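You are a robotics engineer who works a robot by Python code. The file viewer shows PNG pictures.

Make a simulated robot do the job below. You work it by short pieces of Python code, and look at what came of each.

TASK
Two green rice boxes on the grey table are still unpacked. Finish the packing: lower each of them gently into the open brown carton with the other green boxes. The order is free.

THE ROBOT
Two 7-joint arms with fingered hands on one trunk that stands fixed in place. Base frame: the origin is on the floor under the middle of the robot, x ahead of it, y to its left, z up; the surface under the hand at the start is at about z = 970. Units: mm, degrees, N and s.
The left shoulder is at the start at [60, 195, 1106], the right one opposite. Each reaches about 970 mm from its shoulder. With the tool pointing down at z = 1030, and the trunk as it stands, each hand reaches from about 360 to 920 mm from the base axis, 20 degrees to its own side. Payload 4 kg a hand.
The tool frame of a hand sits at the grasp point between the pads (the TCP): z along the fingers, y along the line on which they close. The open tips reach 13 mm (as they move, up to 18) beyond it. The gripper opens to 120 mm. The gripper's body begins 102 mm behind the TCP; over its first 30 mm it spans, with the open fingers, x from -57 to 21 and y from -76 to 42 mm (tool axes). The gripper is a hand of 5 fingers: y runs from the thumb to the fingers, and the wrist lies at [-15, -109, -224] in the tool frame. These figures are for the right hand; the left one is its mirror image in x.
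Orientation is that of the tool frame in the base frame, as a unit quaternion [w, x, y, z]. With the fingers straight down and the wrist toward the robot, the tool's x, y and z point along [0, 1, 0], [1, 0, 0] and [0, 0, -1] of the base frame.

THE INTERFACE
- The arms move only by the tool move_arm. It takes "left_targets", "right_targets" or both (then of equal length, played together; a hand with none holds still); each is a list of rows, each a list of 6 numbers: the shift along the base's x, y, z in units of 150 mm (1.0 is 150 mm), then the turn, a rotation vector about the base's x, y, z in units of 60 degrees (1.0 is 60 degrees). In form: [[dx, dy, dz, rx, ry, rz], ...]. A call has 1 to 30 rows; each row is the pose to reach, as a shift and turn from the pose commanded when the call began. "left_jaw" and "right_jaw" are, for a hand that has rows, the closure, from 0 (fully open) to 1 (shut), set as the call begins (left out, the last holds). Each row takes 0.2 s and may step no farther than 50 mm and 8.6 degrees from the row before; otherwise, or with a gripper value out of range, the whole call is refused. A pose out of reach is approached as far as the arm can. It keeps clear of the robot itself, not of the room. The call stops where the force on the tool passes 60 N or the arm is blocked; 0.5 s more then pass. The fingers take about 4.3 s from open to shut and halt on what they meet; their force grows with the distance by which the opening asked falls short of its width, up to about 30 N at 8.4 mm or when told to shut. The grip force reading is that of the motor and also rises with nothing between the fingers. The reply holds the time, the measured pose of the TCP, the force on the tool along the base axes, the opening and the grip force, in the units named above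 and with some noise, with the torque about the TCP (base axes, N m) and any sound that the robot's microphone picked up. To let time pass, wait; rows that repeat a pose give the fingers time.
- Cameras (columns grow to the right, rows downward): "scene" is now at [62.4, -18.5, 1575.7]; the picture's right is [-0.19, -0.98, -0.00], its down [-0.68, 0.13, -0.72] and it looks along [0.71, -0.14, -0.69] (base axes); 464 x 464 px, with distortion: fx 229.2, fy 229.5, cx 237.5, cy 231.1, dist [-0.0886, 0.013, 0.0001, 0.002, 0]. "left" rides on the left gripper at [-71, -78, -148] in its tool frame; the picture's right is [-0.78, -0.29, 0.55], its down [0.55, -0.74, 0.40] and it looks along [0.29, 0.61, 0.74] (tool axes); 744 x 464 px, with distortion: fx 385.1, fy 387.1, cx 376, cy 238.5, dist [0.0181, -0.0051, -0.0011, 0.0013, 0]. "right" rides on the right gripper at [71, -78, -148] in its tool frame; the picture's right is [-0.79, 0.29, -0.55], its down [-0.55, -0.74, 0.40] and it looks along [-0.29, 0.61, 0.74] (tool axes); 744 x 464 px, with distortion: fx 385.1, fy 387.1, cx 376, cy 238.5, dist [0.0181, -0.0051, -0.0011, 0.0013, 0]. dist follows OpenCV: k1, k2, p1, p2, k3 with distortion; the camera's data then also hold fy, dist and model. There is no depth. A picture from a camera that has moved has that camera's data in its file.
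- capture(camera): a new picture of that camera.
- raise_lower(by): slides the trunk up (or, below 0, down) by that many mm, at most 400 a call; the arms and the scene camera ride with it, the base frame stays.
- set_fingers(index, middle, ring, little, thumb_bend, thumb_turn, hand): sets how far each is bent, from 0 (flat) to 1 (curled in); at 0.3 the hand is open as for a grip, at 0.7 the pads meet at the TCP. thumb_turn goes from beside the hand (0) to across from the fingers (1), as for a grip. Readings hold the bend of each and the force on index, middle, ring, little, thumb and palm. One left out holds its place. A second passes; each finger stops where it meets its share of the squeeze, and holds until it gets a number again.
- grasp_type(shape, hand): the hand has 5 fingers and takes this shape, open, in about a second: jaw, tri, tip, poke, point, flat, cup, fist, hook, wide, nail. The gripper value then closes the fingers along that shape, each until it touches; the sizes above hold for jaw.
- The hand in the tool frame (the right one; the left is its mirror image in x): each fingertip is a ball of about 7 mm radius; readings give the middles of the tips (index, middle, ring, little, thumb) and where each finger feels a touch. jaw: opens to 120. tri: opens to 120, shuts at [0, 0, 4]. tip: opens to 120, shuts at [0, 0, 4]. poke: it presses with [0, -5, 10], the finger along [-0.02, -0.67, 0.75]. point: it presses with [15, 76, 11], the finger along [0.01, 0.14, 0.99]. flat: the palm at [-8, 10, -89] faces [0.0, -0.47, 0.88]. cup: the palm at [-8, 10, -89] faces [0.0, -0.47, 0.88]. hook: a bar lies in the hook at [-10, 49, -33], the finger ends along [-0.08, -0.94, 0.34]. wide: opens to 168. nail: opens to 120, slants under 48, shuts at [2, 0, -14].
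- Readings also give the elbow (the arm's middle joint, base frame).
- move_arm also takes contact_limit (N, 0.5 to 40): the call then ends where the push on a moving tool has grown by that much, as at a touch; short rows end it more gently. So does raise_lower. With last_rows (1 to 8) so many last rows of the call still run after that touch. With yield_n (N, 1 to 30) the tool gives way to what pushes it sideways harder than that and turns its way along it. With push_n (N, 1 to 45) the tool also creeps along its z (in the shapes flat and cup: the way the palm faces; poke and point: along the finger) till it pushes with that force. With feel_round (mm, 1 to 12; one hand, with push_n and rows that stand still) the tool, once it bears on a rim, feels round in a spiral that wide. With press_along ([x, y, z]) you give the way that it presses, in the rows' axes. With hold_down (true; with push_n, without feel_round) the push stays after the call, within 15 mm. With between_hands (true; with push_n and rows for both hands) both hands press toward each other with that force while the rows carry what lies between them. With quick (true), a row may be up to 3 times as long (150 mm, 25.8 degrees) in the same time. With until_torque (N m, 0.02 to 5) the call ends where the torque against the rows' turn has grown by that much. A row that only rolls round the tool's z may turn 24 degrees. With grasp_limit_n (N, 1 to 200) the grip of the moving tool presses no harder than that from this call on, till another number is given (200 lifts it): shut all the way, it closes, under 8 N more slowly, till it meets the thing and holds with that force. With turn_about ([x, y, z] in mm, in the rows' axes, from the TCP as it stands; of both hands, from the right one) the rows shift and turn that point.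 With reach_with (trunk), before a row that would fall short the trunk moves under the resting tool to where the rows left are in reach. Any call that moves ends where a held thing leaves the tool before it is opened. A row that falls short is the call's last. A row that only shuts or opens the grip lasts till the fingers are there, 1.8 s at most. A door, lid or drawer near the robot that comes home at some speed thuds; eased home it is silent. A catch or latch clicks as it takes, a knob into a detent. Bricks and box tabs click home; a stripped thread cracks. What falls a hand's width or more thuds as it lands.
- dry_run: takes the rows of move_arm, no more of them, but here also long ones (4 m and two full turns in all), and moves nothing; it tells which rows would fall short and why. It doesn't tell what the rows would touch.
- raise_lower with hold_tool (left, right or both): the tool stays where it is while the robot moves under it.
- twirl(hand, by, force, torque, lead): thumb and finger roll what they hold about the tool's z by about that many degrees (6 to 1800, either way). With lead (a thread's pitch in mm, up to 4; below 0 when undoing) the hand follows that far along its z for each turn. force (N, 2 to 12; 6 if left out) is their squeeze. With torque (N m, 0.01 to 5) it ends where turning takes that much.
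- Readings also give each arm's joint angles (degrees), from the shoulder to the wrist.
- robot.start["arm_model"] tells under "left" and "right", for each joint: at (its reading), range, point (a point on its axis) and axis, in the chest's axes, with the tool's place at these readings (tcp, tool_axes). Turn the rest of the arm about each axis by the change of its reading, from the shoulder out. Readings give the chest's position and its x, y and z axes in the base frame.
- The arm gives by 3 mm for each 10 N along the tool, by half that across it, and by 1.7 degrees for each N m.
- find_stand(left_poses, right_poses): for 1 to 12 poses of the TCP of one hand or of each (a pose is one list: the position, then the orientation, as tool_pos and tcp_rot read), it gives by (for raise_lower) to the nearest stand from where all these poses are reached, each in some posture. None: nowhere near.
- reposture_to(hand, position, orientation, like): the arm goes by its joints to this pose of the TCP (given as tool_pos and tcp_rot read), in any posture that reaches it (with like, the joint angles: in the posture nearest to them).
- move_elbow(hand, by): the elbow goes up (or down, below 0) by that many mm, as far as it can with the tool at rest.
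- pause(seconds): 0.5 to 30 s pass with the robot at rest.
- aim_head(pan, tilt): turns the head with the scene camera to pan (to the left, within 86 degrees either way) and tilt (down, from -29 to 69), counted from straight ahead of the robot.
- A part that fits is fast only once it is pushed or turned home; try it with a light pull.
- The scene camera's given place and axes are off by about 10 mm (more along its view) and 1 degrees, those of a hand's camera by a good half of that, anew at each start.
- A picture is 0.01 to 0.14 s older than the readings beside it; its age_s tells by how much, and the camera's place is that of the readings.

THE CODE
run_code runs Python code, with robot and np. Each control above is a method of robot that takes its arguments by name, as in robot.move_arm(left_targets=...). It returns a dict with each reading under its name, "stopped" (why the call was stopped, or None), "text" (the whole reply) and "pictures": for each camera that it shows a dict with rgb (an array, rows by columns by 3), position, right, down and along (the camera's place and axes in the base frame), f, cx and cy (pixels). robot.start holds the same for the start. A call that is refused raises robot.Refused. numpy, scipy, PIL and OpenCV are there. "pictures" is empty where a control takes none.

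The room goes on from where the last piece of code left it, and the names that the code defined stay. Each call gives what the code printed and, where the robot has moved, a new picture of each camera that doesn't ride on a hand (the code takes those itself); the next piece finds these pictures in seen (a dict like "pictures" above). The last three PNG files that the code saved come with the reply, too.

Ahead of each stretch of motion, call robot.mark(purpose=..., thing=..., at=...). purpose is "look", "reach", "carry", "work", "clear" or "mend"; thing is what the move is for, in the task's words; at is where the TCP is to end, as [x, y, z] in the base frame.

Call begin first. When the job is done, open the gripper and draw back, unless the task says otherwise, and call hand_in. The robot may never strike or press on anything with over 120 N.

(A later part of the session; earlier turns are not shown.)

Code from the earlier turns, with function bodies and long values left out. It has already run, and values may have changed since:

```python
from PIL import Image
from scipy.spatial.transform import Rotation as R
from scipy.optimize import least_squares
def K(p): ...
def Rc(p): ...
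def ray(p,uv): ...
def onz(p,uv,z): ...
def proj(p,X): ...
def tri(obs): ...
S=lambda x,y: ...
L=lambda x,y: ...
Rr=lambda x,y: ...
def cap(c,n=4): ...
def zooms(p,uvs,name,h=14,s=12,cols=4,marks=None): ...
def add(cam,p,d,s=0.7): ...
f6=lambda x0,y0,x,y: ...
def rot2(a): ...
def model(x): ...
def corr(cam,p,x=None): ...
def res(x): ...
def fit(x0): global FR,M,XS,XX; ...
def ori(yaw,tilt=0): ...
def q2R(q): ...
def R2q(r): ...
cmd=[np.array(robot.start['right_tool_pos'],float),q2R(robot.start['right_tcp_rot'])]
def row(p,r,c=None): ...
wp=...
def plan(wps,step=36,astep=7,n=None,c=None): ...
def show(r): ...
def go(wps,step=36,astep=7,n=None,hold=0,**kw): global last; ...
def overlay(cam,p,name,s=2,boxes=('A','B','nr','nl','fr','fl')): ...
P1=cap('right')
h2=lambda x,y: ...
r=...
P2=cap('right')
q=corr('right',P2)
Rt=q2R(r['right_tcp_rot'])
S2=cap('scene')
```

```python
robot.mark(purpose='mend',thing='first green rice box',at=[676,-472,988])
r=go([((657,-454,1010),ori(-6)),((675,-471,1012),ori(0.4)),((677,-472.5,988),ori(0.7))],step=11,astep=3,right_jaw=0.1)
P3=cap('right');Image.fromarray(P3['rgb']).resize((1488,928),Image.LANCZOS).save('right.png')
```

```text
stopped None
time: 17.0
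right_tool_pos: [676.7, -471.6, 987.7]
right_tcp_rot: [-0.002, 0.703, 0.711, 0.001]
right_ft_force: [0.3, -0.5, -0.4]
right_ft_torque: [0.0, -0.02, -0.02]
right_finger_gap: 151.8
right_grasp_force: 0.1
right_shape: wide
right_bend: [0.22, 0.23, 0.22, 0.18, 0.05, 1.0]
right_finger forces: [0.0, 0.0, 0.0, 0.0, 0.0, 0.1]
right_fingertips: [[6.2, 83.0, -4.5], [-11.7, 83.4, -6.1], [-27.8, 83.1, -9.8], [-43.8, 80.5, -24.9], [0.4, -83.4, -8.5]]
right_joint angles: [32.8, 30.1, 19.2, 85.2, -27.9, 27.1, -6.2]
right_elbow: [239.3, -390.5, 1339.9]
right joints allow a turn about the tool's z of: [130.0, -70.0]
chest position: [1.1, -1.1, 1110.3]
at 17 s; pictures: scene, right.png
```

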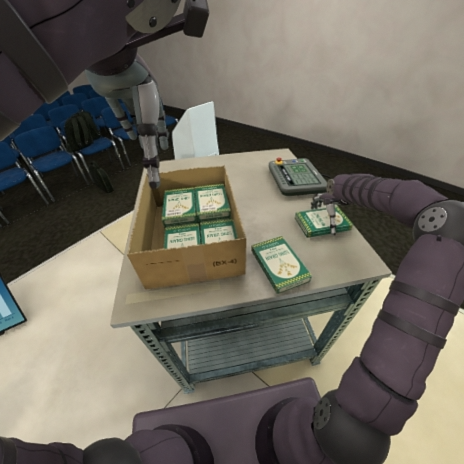

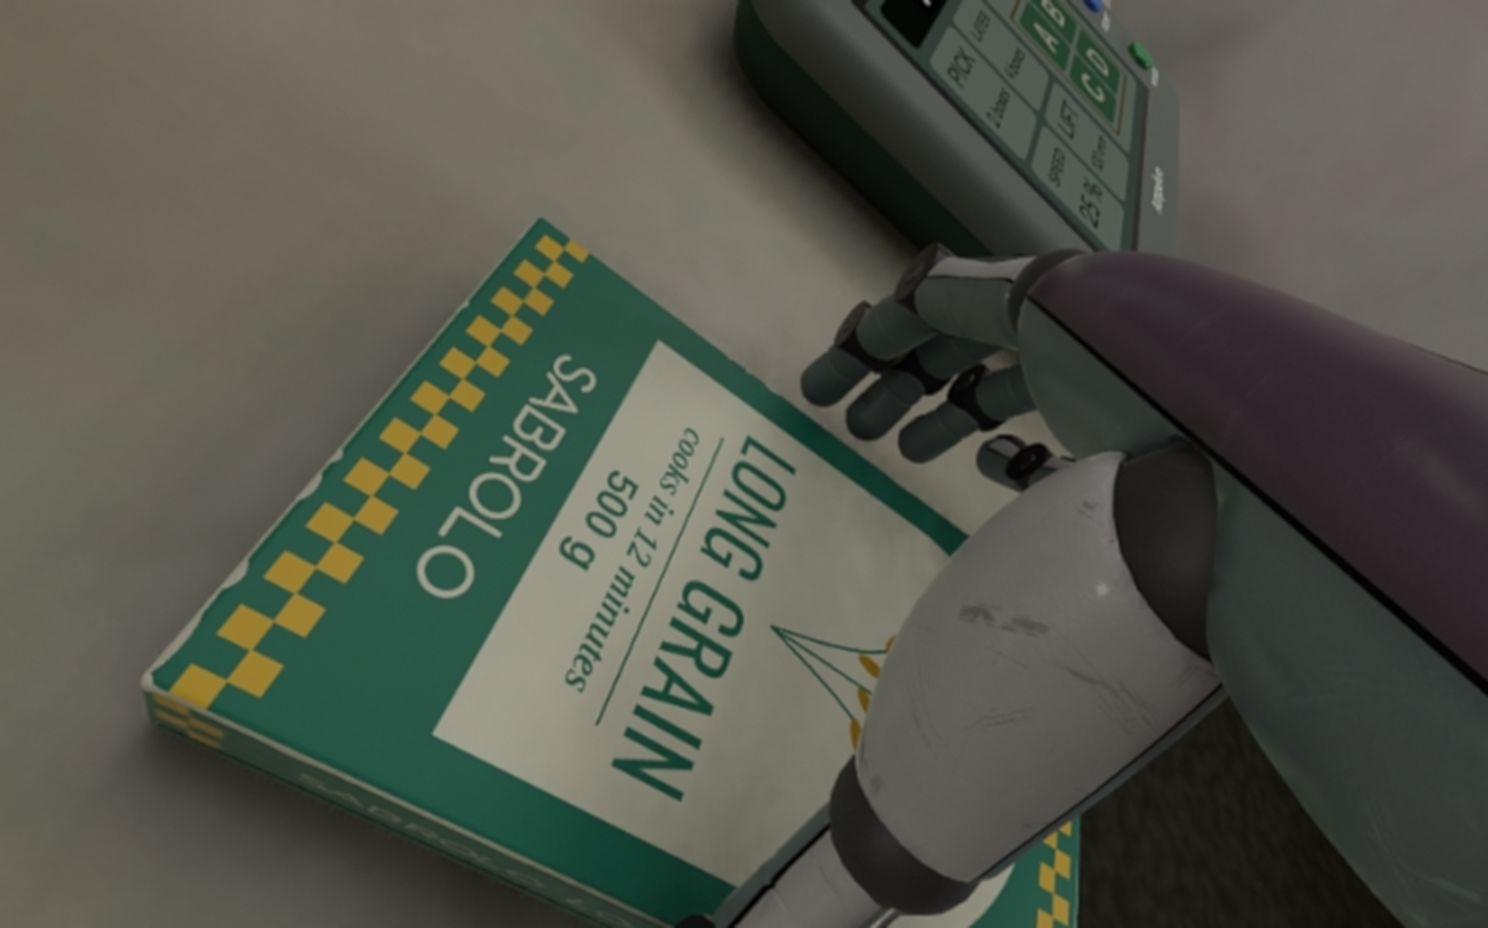

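```python
q=corr('right',P3);print(onz(q,h2(541,216),1001),onz(q,h2(138,683),1001))
robot.mark(purpose='reach',thing='first green rice box',at=[677,-472,988])
r=robot.move_arm(right_targets=[[0]*6],right_jaw=1,grasp_limit_n=18);show(r)
P4=cap('right');Image.fromarray(P4['rgb']).resize((1488,928),Image.LANCZOS).save('right.png')
```

```text
[ 737.2 -380.6 1001. ] [ 616.6 -382.4 1001. ]
stopped None
time: 19.0
right_tool_pos: [673.1, -473.3, 988.9]
right_tcp_rot: [-0.005, 0.703, 0.711, -0.002]
right_ft_force: [-3.5, -1.6, 4.5]
right_mean force: [-0.1, -0.16, 1.09]
right_ft_torque: [0.03, 0.41, 0.14]
right_finger_gap: 118.1
right_grasp_force: 17.9
right_shape: wide
right_bend: [0.31, 0.31, 0.32, 0.34, 0.33, 0.97]
right_finger forces: [10.6, 5.9, 3.9, 1.7, 26.1, 0.0]
right_fingertips: [[7.1, 65.3, 4.9], [-10.7, 64.8, 5.5], [-28.3, 65.1, -0.5], [-43.0, 64.5, -15.3], [-0.7, -69.8, -0.3]]
right_touch: [[6.3, 61.1, 5.2], [-11.2, 59.8, 4.8], [-27.2, 59.5, -0.6], [-42.5, 59.8, -12.6], [0.8, -59.9, -10.5]]
right_joint angles: [32.8, 30.1, 19.3, 84.8, -27.9, 27.9, -6.4]
right_elbow: [239.3, -390.5, 1339.9]
right joints allow a turn about the tool's z of: [130.0, -70.0]
chest position: [0.6, -1.0, 1110.3]
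at 19 s; pictures: scene, right.png
```

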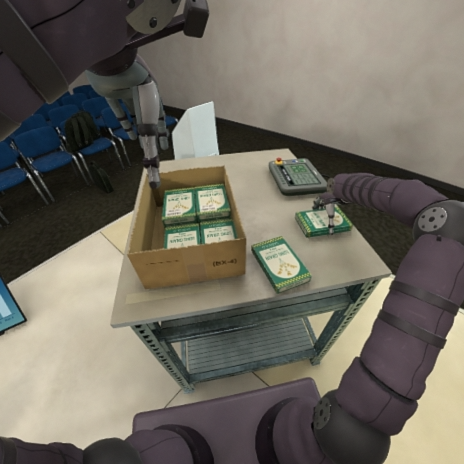

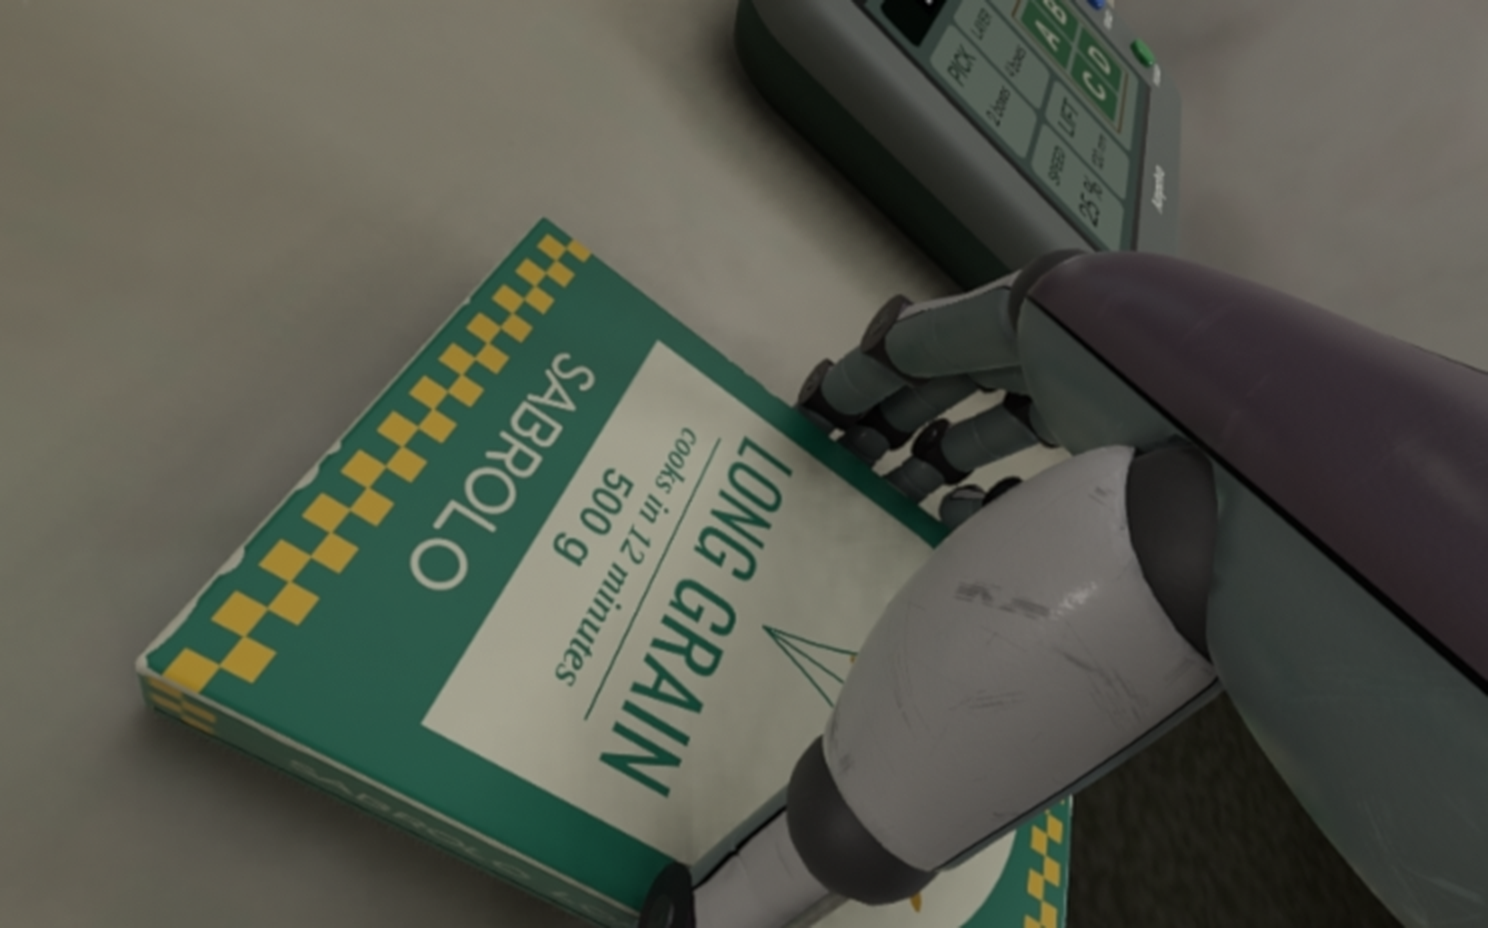

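```python
robot.mark(purpose='carry',thing='first green rice box',at=[608,-25,1052])
r=go([((674,-466,1050),ori(2))],step=15)
P5=cap('right');Image.fromarray(P5['rgb']).resize((1488,928),Image.LANCZOS).save('right.png')
wps=[((660,-410,1150),ori(20)),((635,-270,1198),ori(52)),((608,-25,1195),ori(89.5))]
rows=plan(wps,step=32,astep=6);print(len(rows))
print(robot.dry_run(right_targets=rows.tolist()+[row((608,-25,1050),ori(89.5))])['text'])
```

```text
stopped None
time: 20.7
right_tool_pos: [672.5, -466.3, 1049.3]
right_tcp_rot: [-0.003, 0.695, 0.719, 0.001]
right_ft_force: [-0.2, -0.2, -5.2]
right_ft_torque: [0.03, 0.0, 0.04]
right_finger_gap: 118.8
right_grasp_force: 18.0
right_shape: wide
right_bend: [0.32, 0.32, 0.32, 0.36, 0.3, 0.97]
right_finger forces: [11.4, 6.0, 3.8, 1.4, 20.1, 0.1]
right_fingertips: [[6.3, 64.1, 4.7], [-10.7, 64.8, 5.5], [-28.3, 65.1, -0.5], [-41.6, 62.3, -14.3], [-0.9, -70.2, -0.7]]
right_touch: [[6.2, 59.6, 5.3], [-11.1, 59.8, 4.7], [-28.0, 60.1, -0.1], [-42.1, 59.4, -11.3], [0.5, -60.7, -10.5]]
right_joint angles: [32.7, 26.0, 22.4, 82.2, -25.2, 34.8, -8.7]
right_elbow: [224.4, -382.3, 1357.0]
right joints allow a turn about the tool's z of: [130.0, -60.0]
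chest position: [1.4, -1.3, 1110.3]
19
every row is in reach
right fingertips at the last pose, as now bent (base frame): [[601.0, 39.0, 1045.0], [618.0, 40.0, 1045.0], [635.0, 40.0, 1050.0], [649.0, 37.0, 1065.0], [607.0, -95.0, 1049.0]]
at 21 s; pictures: scene, right.png
```

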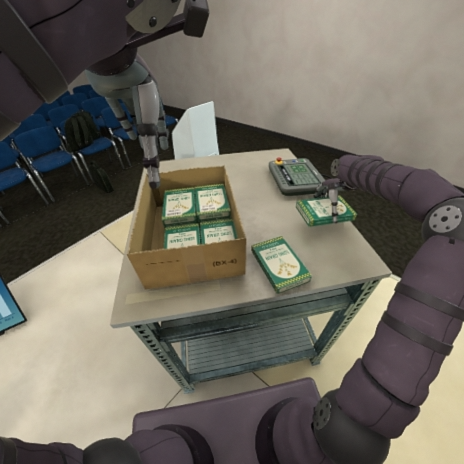

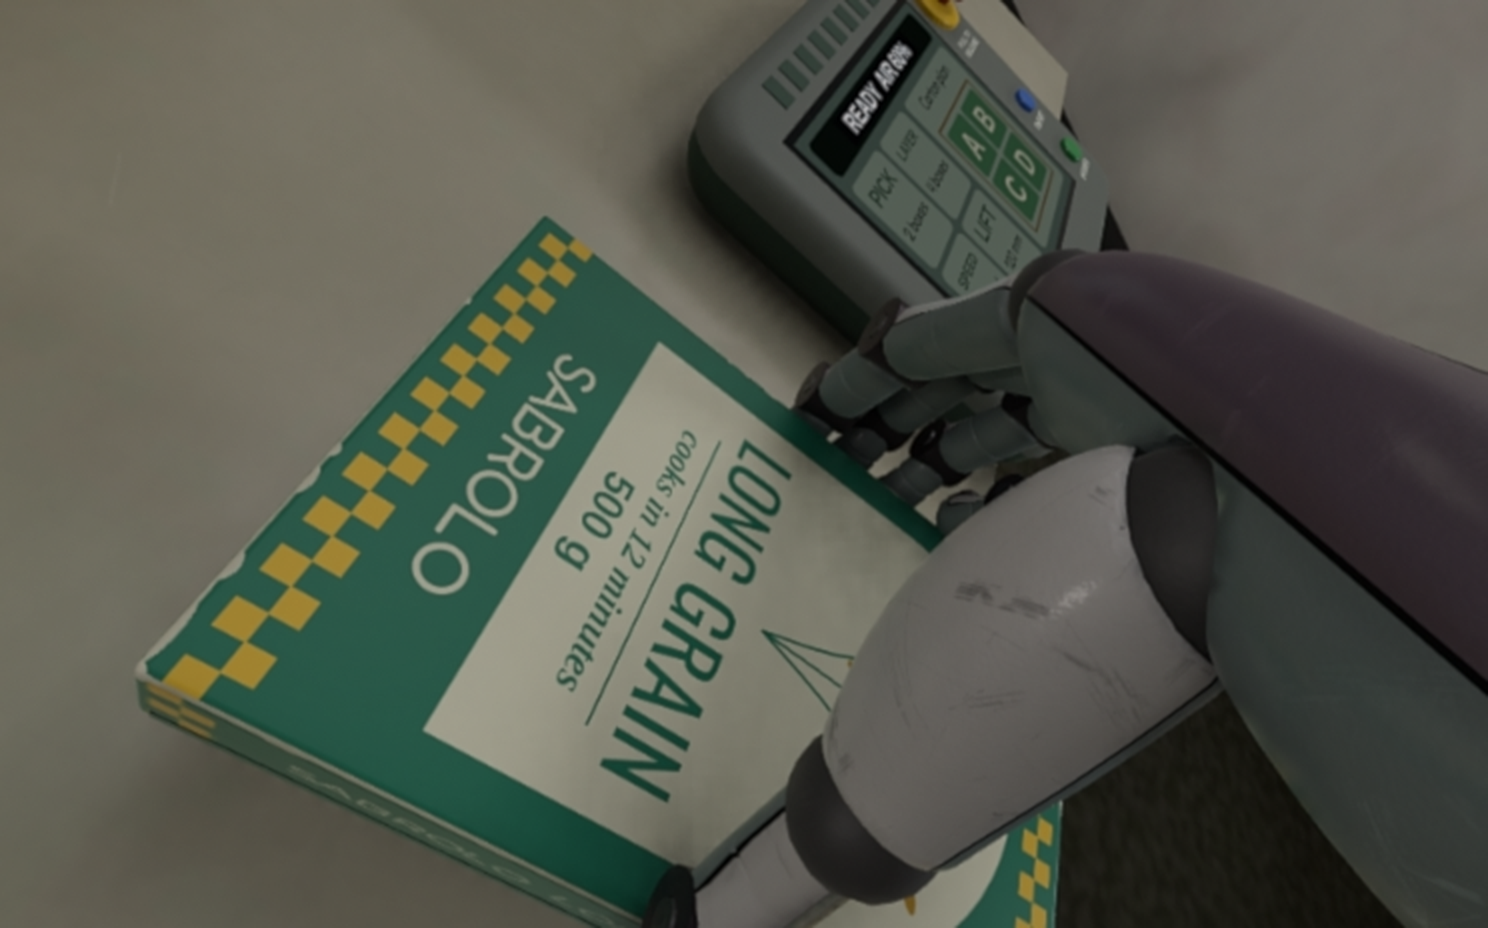

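```python
wps=[((660,-410,1150),ori(20)),((635,-270,1195),ori(52)),((606,-24,1180),ori(89.5))]
r=go(wps,step=32,astep=6)
P6=cap('right');overlay('right',P6,'right.png',boxes=('A','nr','nl','fr','fl'))
L6=cap('left');overlay('left',L6,'left.png',boxes=('A','nr','nl','fr','fl'))
S6=cap('scene');overlay('scene',S6,'scene.png',s=5,boxes=('A','nr','nl','fr','fl'))
Image.open('scene.png').crop((500,600,2000,1700)).save('scene.png')
```

```text
stopped None
time: 25.6
right_tool_pos: [604.8, -23.8, 1179.7]
right_tcp_rot: [-0.001, 0.007, 1.0, 0.003]
right_ft_force: [0.2, -0.3, -5.1]
right_ft_torque: [-0.01, 0.06, 0.01]
right_finger_gap: 118.4
right_grasp_force: 18.2
right_shape: wide
right_bend: [0.31, 0.31, 0.32, 0.36, 0.3, 0.96]
right_finger forces: [13.2, 8.0, 4.9, 0.7, 25.2, 0.1]
right_fingertips: [[5.9, 65.5, 4.4], [-10.9, 65.4, 5.3], [-28.3, 65.1, -0.5], [-41.8, 60.9, -14.9], [0.8, -67.8, 1.1]]
right_touch: [[6.0, 61.9, 5.6], [-10.6, 60.4, 5.4], [-27.3, 61.0, 0.0], [-42.5, 59.4, -9.9], [2.6, -59.3, -9.0]]
right_joint angles: [9.3, 37.3, 53.3, 71.0, -15.9, 74.0, -51.4]
right_elbow: [291.4, -292.2, 1354.4]
right joints allow a turn about the tool's z of: [100.0, -40.0]
chest position: [1.3, -0.1, 1108.3]
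at 26 s; pictures: scene, right.png, left.png, scene.png
```

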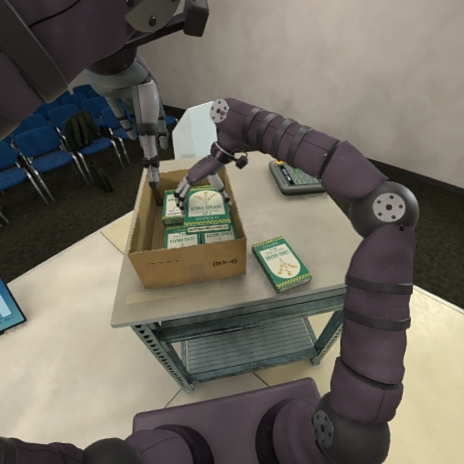

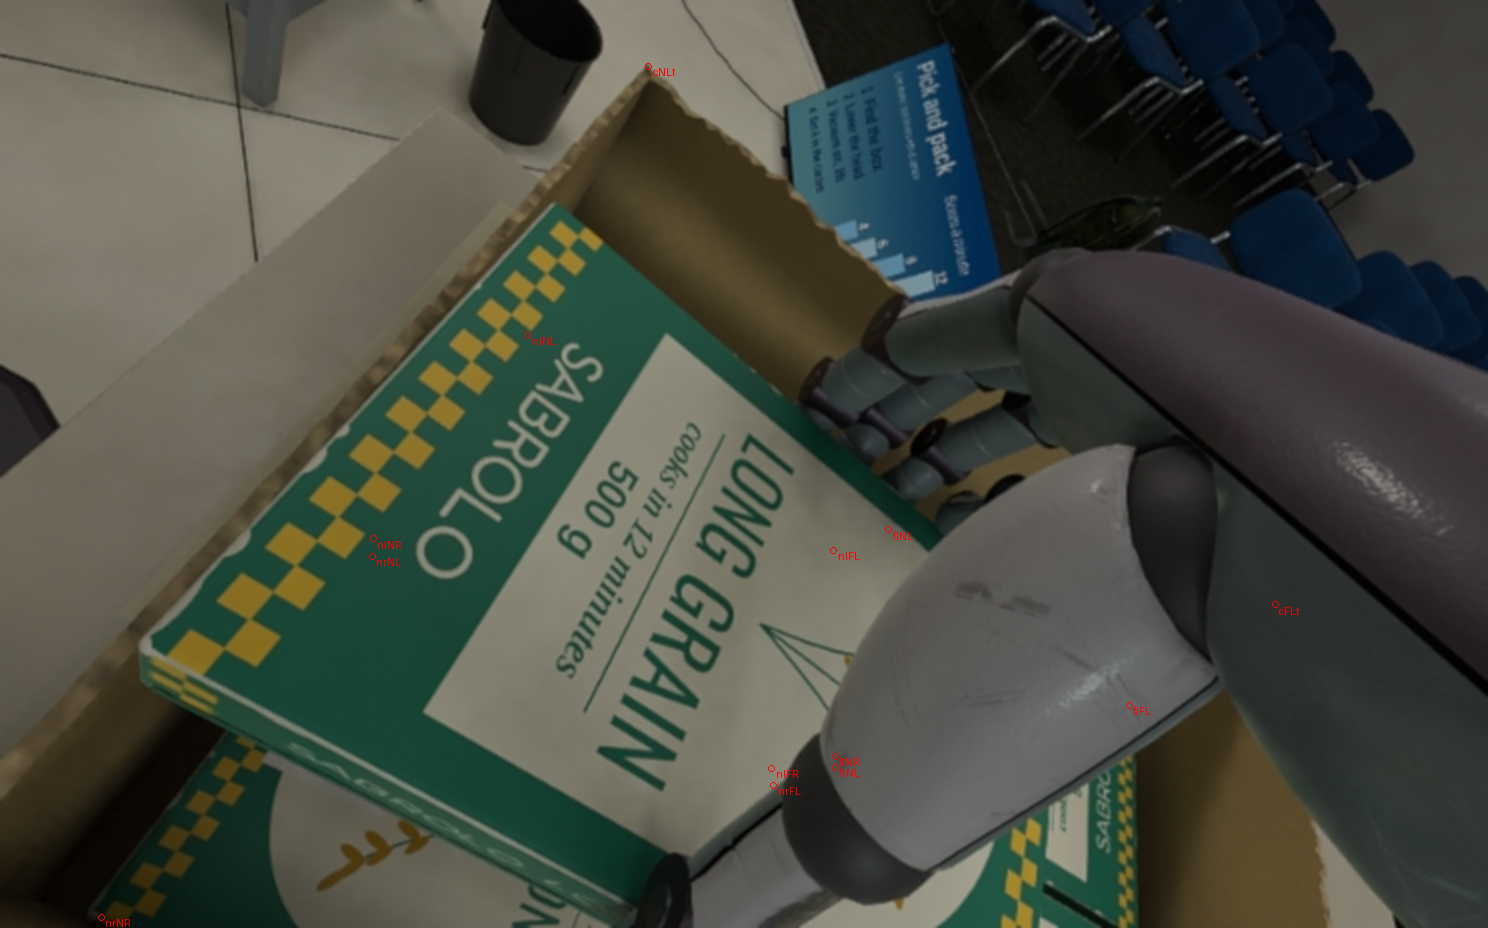

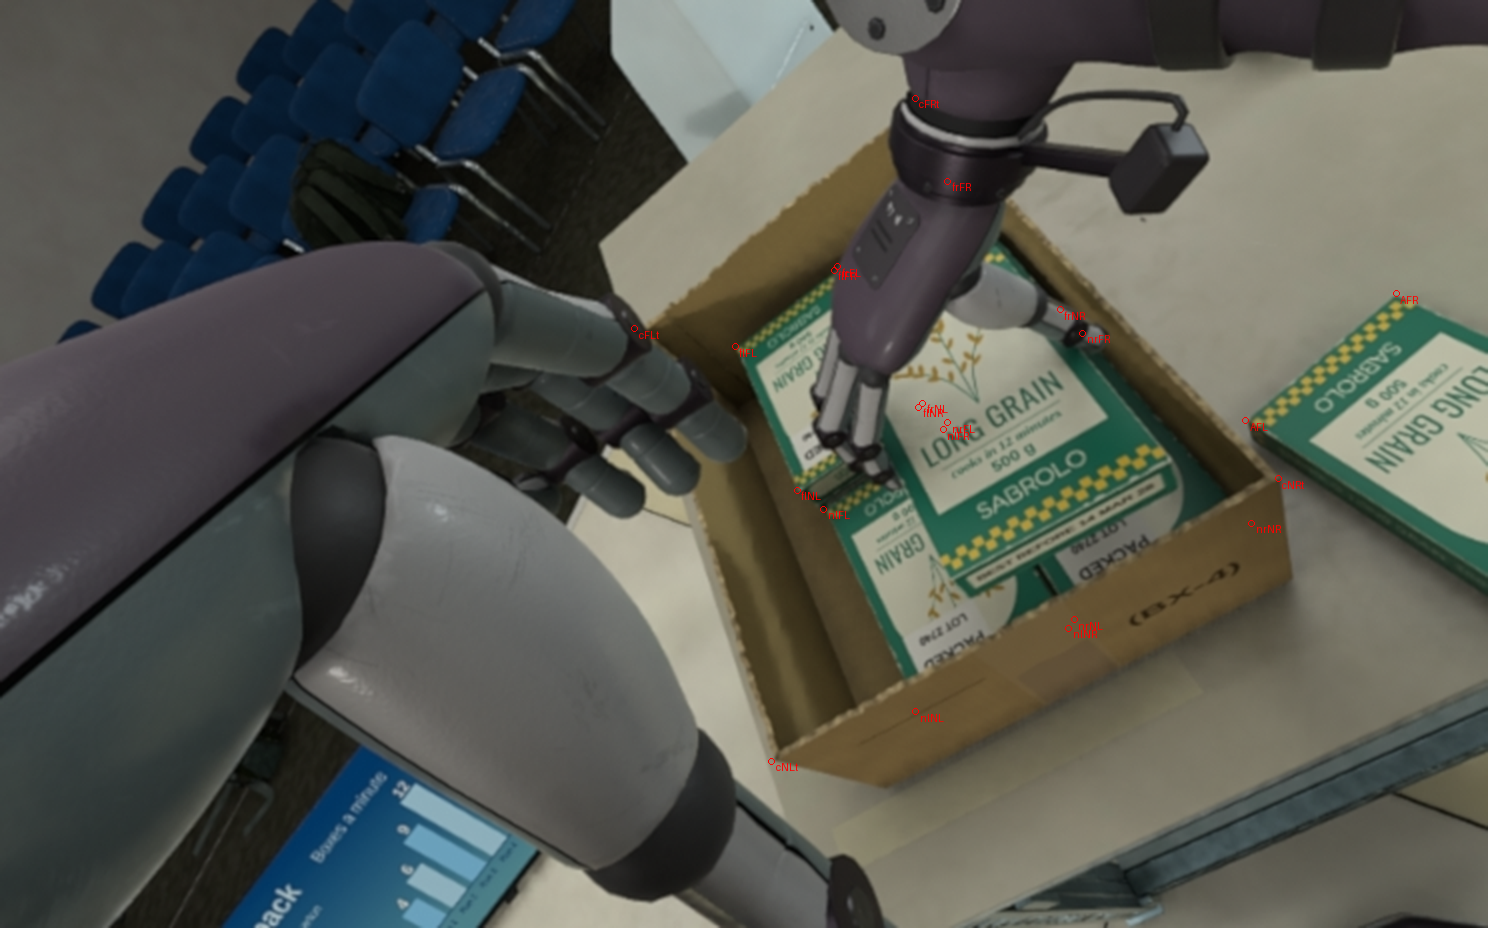

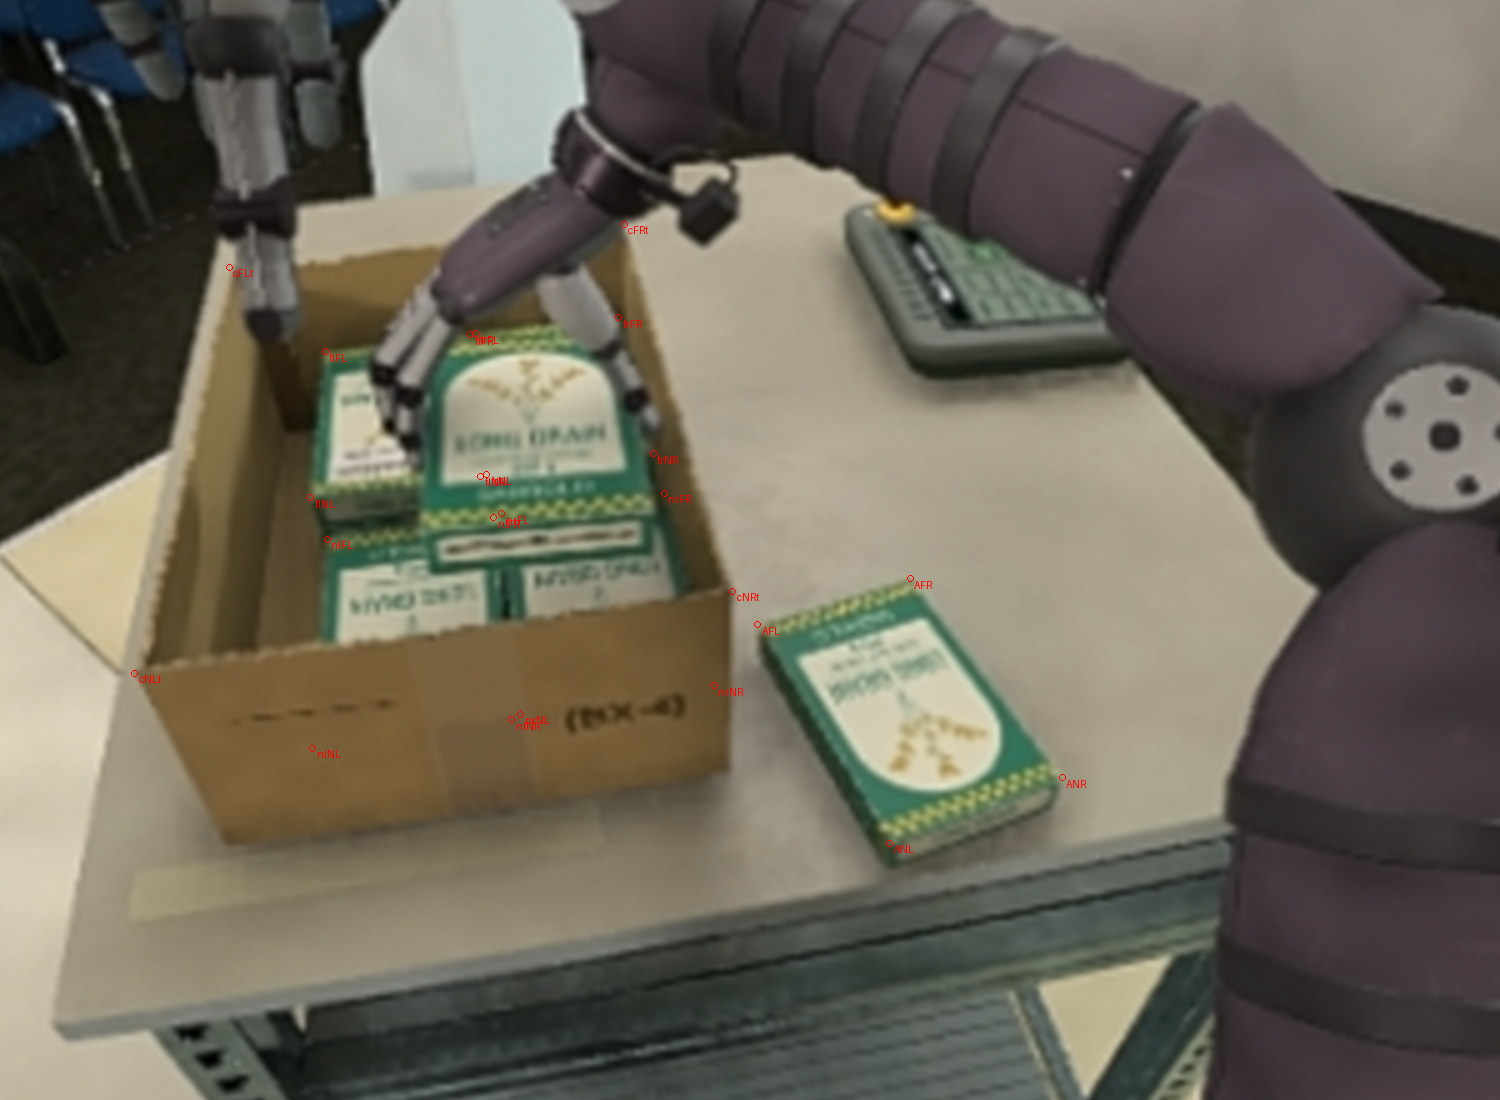

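```python
add('right',P6,{'cNLt':h2(649,68),'tNL':h2(441,106),'nrNR':h2(88,914)},1.5)
fit(XS)
s5=lambda x,y:(100+(x+.5)/5-.5,120+(y+.5)/5-.5)
def boxfit(ob,c0,yaw0=0):
    def pts(x):
        Rb=R.from_euler('xyz',x[3:],degrees=True);o={}
        for k,(sx,sy) in {'FL':(1,1),'FR':(1,-1),'NL':(-1,1),'NR':(-1,-1)}.items():
            o[k]=x[:3]+Rb.apply([sx*M['Lb']/2,sy*M['W']/2,0]);o[k+'b']=x[:3]+Rb.apply([sx*M['Lb']/2,sy*M['W']/2,-30])
        return o
    def f(x):
        o=pts(x);return np.concatenate([proj(q,o[k])[0]-uv for q,k,uv in ob])
    s=least_squares(f,np.r_[c0,0,0,yaw0]);print('box',s.x,'res',s.fun);print(pts(s.x));return s.x
qr,ql,qs=corr('right',P6),corr('left',L6),corr('scene',S6)
xb=boxfit([(qr,'NL',h2(554,201)),(qr,'NR',h2(138,645)),(ql,'NL',h2(946,574)),(ql,'NR',h2(1171,458)),(ql,'FR',h2(995,241)),(ql,'NLb',h2(963,595)),(qs,'NL',s5(418,531)),(qs,'NR',s5(657,510)),(qs,'NLb',s5(428,573))],[610,-24,1192])
print('rim near inner',[onz(qr,h2(*u),M['zt']+M['cH']) for u in [(0,795),(130,655)]],'outer',[onz(qr,h2(*u),M['zt']+M['cH']) for u in [(0,762),(300,445),(500,225)]])
print('far stack near edge',XX['frNL'],XX['frNR'],XX['flNL'])
```

```text
[[-2.1 -4.8 -5.6  0.5 -0.6  0.4]
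 [-0.9  2.8  3.8  0.4  0.2  0.3]
 [-0.7  0.3 -1.9  0.  -0.1 -0.5]]
{'zt': (972.3, 2.3), 'W': (120.9, 0.7), 'Lb': (190.2, 0.8), 'H': (28.9, 1.3), 'Ax': (511.9, 0.9), 'Ay': (-236.7, 0.7), 'Aa': (10.8, 0.2), 'Bx': (654.4, 1.1), 'By': (-457.2, 0.9), 'Ba': (83.5, 0.3), 'cx': (496.8, 0.8), 'cy': (-118.0, 0.6), 'ca': (-0.6, 0.1), 'cW': (321.0, 1.5), 'cL': (436.5, 2.7), 'cH': (165.4, 1.4), 'z1': (1035.8, 2.8), 'z2': (1067.4, 3.1)}
{'tFR': array([1403. , -596.3]), 'tNR': array([ 399.5, -598.4]), 'tNL': array([398. , 294.7]), 'fr': array([810.1, -48.9]), 'fl': array([810.2,  75.8]), 'nr': array([612.7, -53.6]), 'nl': array([611. ,  72.5])}
box [ 606.4  -22.9 1191.4    1.9    2.1   -2.3] res [ 2.3 -0.4  0.1  0.4  0.9  2.6  1.2  0.1  0.2 -0.7  1.8  1.6  0.4 -0.2
 -0.3  0.  -0.   0.2]
{'FL': array([ 703.9,   33.6, 1189.9]), 'FLb': array([ 702.8,   34.6, 1160. ]), 'FR': array([ 698.9,  -87.1, 1186. ]), 'FRb': array([ 697.8,  -86. , 1156. ]), 'NL': array([ 514. ,   41.2, 1196.9]), 'NLb': array([ 513. ,   42.3, 1166.9]), 'NR': array([ 509. ,  -79.4, 1192.9]), 'NRb': array([ 508. ,  -78.4, 1162.9])}
rim near inner [array([ 499. ,  -99.1, 1137.7]), array([ 499.7,  -71.5, 1137.7])] outer [array([ 495.5,  -94.9, 1137.7]), array([ 497. ,  -16.4, 1137.7]), array([ 497.5,   80.8, 1137.7])]
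far stack near edge [ 715.7   12.5 1067.4] [ 714.4 -108.3 1067.4] [ 715.7  137.3 1067.4]
at 26 s; pictures: none, as the robot has not moved
```

```python
Rp=R.from_euler('z',-0.6,degrees=True)*R.from_euler('xyz',[1.5,2.0,-2.2],degrees=True).inv()*cmd[1]
robot.mark(purpose='carry',thing='first green rice box',at=[610,-27,1053])
r=go([((609.5,-26.5,1160),Rp),((609.5,-27,1070),Rp)],step=16,astep=3)
if not r['stopped'] and abs(r['right_ft_force'][2]+5)<1.5 and np.linalg.norm(r['right_ft_force'][:2])<2:
    r=go([((610,-27,1046),Rp)],step=3,contact_limit=4)
P7=cap('right');overlay('right',P7,'right.png',boxes=('A','nr','nl','fr','fl'))
L7=cap('left');overlay('left',L7,'left.png',boxes=('A','nr','nl','fr','fl'))
```

```text
stopped None
time: 28.1
right_tool_pos: [607.7, -27.2, 1070.4]
right_tcp_rot: [0.016, -0.007, 1.0, -0.012]
right_ft_force: [0.0, 1.2, -5.4]
right_ft_torque: [-0.05, 0.02, 0.0]
right_finger_gap: 118.4
right_grasp_force: 18.0
right_shape: wide
right_bend: [0.31, 0.31, 0.32, 0.36, 0.3, 0.96]
right_finger forces: [13.2, 8.0, 5.1, 0.8, 25.0, 0.0]
right_fingertips: [[5.9, 65.5, 4.4], [-10.9, 65.4, 5.3], [-28.3, 65.1, -0.5], [-41.8, 60.9, -14.9], [0.8, -67.8, 1.1]]
right_touch: [[5.7, 61.8, 5.1], [-11.0, 60.7, 5.5], [-27.4, 61.1, 0.4], [-42.2, 60.3, -9.4], [2.5, -59.0, -9.4]]
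right_joint angles: [14.6, 39.7, 51.0, 85.2, -19.1, 59.8, -56.4]
right_elbow: [302.0, -312.0, 1335.0]
right joints allow a turn about the tool's z of: [220.0, -70.0]
chest position: [1.3, -0.1, 1108.5]
stopped stopped in row 8 (right hand): the force on the tool changed by as much as was asked; the commanded pose now lies on the row's line, as far along as the tool got
time: 30.2
right_tool_pos: [607.9, -26.1, 1058.6]
right_tcp_rot: [0.018, -0.008, 1.0, -0.012]
right_ft_force: [-0.4, 1.1, -2.7]
right_ft_torque: [0.0, -0.01, 0.0]
right_finger_gap: 119.8
right_grasp_force: 18.1
right_shape: wide
right_bend: [0.31, 0.31, 0.32, 0.35, 0.33, 0.96]
right_finger forces: [11.5, 6.2, 2.5, 0.0, 18.3, 0.1]
right_fingertips: [[5.4, 65.0, 4.8], [-9.6, 64.7, 6.2], [-27.6, 65.6, 0.6], [-42.6, 63.2, -14.9], [1.1, -69.8, 0.7]]
right_touch: [[5.9, 60.5, 4.2], [-9.6, 60.7, 6.0], [-26.4, 60.1, 1.5], -, [1.8, -59.7, -8.1]]
right_joint angles: [14.8, 40.3, 50.5, 85.9, -19.3, 58.5, -56.9]
right_elbow: [304.0, -314.7, 1330.8]
right joints allow a turn about the tool's z of: [220.0, -70.0]
chest position: [1.2, -0.1, 1108.5]
stopped in row 8 (right hand): the force on the tool changed by as much as was asked; the commanded pose now lies on the row's line, as far along as the tool got
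at 30 s; pictures: scene, right.png, left.png
```

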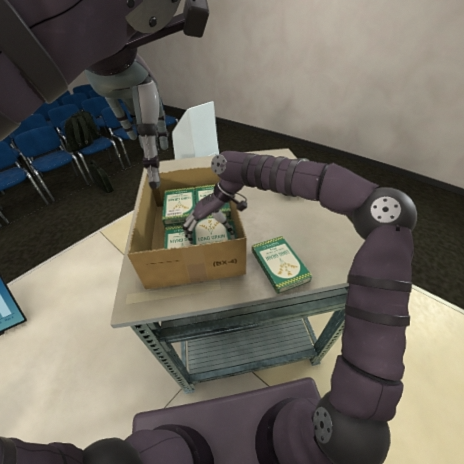

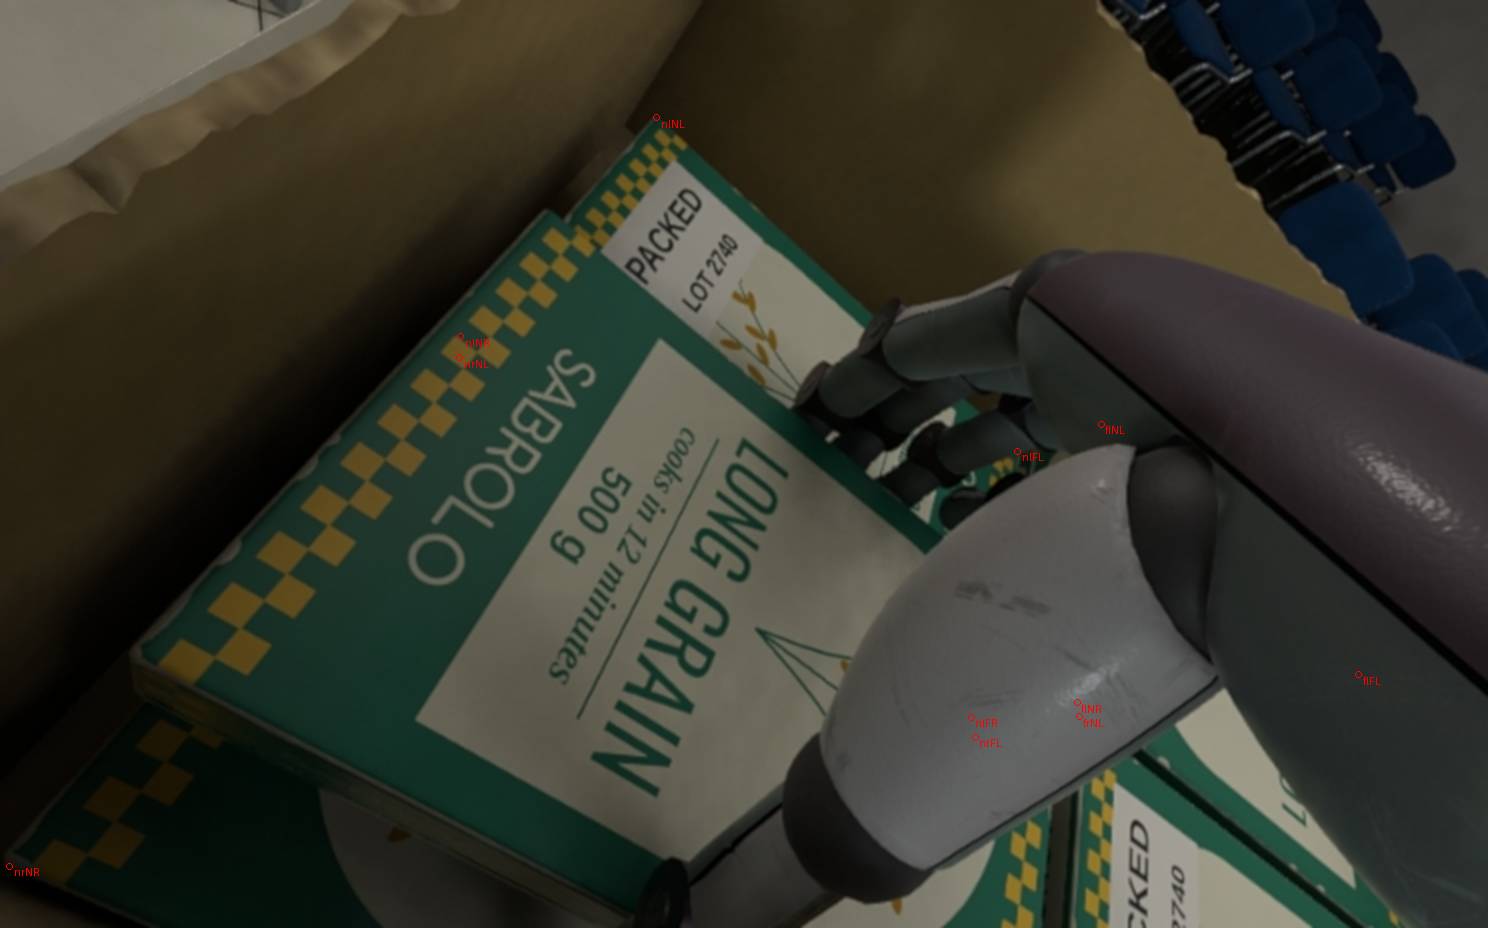

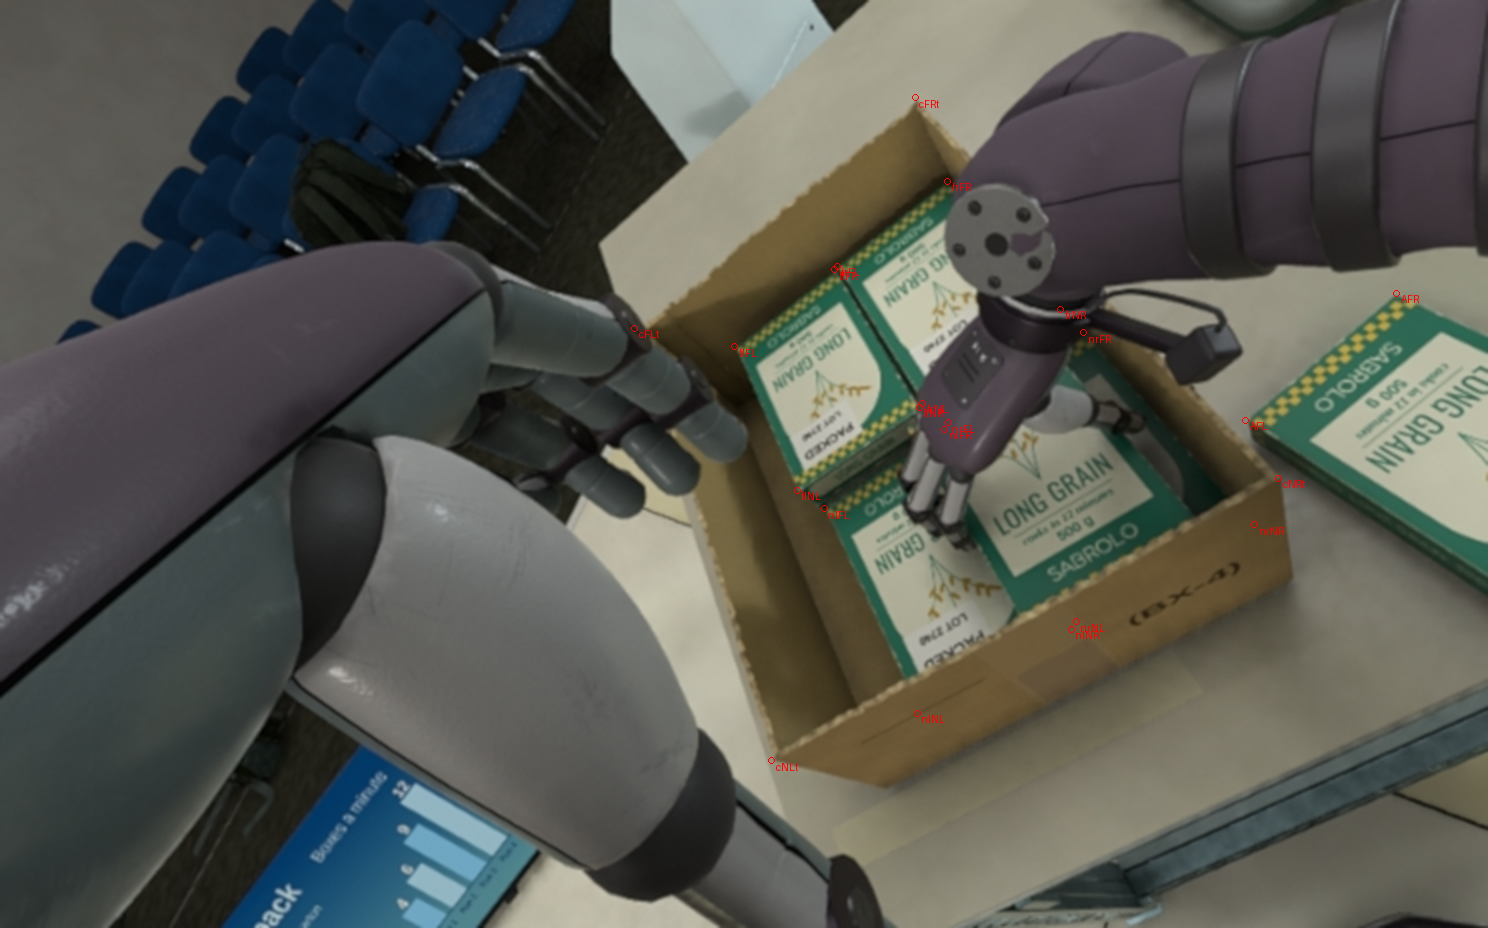

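```python
cmd[:]=[np.array([609.7,-27,1058.6]),Rp]
r=go([((609.7,-27,1056.3),Rp)],n=1)
robot.mark(purpose='clear',thing='first green rice box',at=[610,-27,1056])
r=robot.move_arm(right_targets=[[0]*6],right_jaw=0.225);show(r)
def tips(r): return q2R(r['right_tcp_rot']).apply(r['right_fingertips'])+r['right_tool_pos']
print(tips(r))
piv=cmd[0]+cmd[1].apply(np.mean(r['right_fingertips'][:2],0))
Rt=R.from_euler('x',-20,degrees=True)
pt=piv+Rt.apply(cmd[0]-piv)+[0,0,3]
print(pt,robot.dry_run(right_targets=[row(pt,Rt*cmd[1]),row(pt+[0,-30,0],Rt*cmd[1])])['text'])
P8=cap('right');overlay('right',P8,'right.png',boxes=('A','nr','nl','fr','fl'))
L8=cap('left');overlay('left',L8,'left.png',boxes=('A','nr','nl','fr','fl'))
```

```text
stopped None
time: 30.9
right_tool_pos: [607.5, -26.5, 1058.3]
right_tcp_rot: [0.018, -0.008, 1.0, -0.011]
right_ft_force: [0.2, 0.2, -0.5]
right_ft_torque: [0.02, -0.01, -0.06]
right_finger_gap: 119.8
right_grasp_force: 18.3
right_shape: wide
right_bend: [0.31, 0.31, 0.32, 0.36, 0.34, 0.96]
right_finger forces: [12.2, 6.5, 2.3, 0.2, 21.3, 0.1]
right_fingertips: [[5.4, 65.0, 4.8], [-10.9, 65.5, 6.2], [-27.6, 65.6, 0.6], [-41.9, 61.8, -14.9], [1.1, -69.8, 0.7]]
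right_touch: [[6.1, 60.9, 5.1], [-11.0, 58.9, 5.5], [-27.1, 60.3, 1.5], -, [0.6, -59.8, -8.8]]
right_joint angles: [14.8, 40.2, 50.5, 86.2, -19.3, 58.2, -56.8]
right_elbow: [306.2, -313.7, 1332.1]
right joints allow a turn about the tool's z of: [230.0, -70.0]
chest position: [1.1, -0.2, 1108.6]
stopped None
time: 33.6
right_tool_pos: [607.4, -27.1, 1058.0]
right_tcp_rot: [0.018, -0.007, 1.0, -0.011]
right_ft_force: [0.5, 0.1, -0.2]
right_mean force: [-0.29, -0.19, -0.68]
right_ft_torque: [-0.03, 0.03, 0.0]
right_finger_gap: 126.6
right_grasp_force: 0.0
right_shape: wide
right_bend: [0.28, 0.28, 0.27, 0.24, 0.2, 0.97]
right_finger forces: [0.1, 0.0, 0.1, 0.0, 0.0, 0.0]
right_fingertips: [[6.1, 72.1, 2.1], [-10.9, 72.0, 2.1], [-27.7, 72.6, -3.0], [-44.2, 74.6, -22.0], [-0.1, -71.9, -1.0]]
right_joint angles: [14.8, 40.2, 50.5, 86.1, -19.3, 58.5, -56.9]
right_elbow: [306.2, -313.7, 1332.1]
right joints allow a turn about the tool's z of: [220.0, -70.0]
chest position: [1.0, -0.1, 1108.6]
[[ 600.4   44.8 1054.1]
 [ 617.4   45.  1054.7]
 [ 634.    45.9 1060.4]
 [ 649.8   48.6 1079.9]
 [ 608.4  -99.  1060.6]]
[ 609.7  -21.3 1083.7] every row is in reach
right fingertips at the last pose, as now bent (base frame): [[601.0, 15.0, 1055.0], [618.0, 16.0, 1055.0], [635.0, 19.0, 1060.0], [650.0, 27.0, 1077.0], [609.0, -118.0, 1111.0]]
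at 34 s; pictures: scene, right.png, left.png
```

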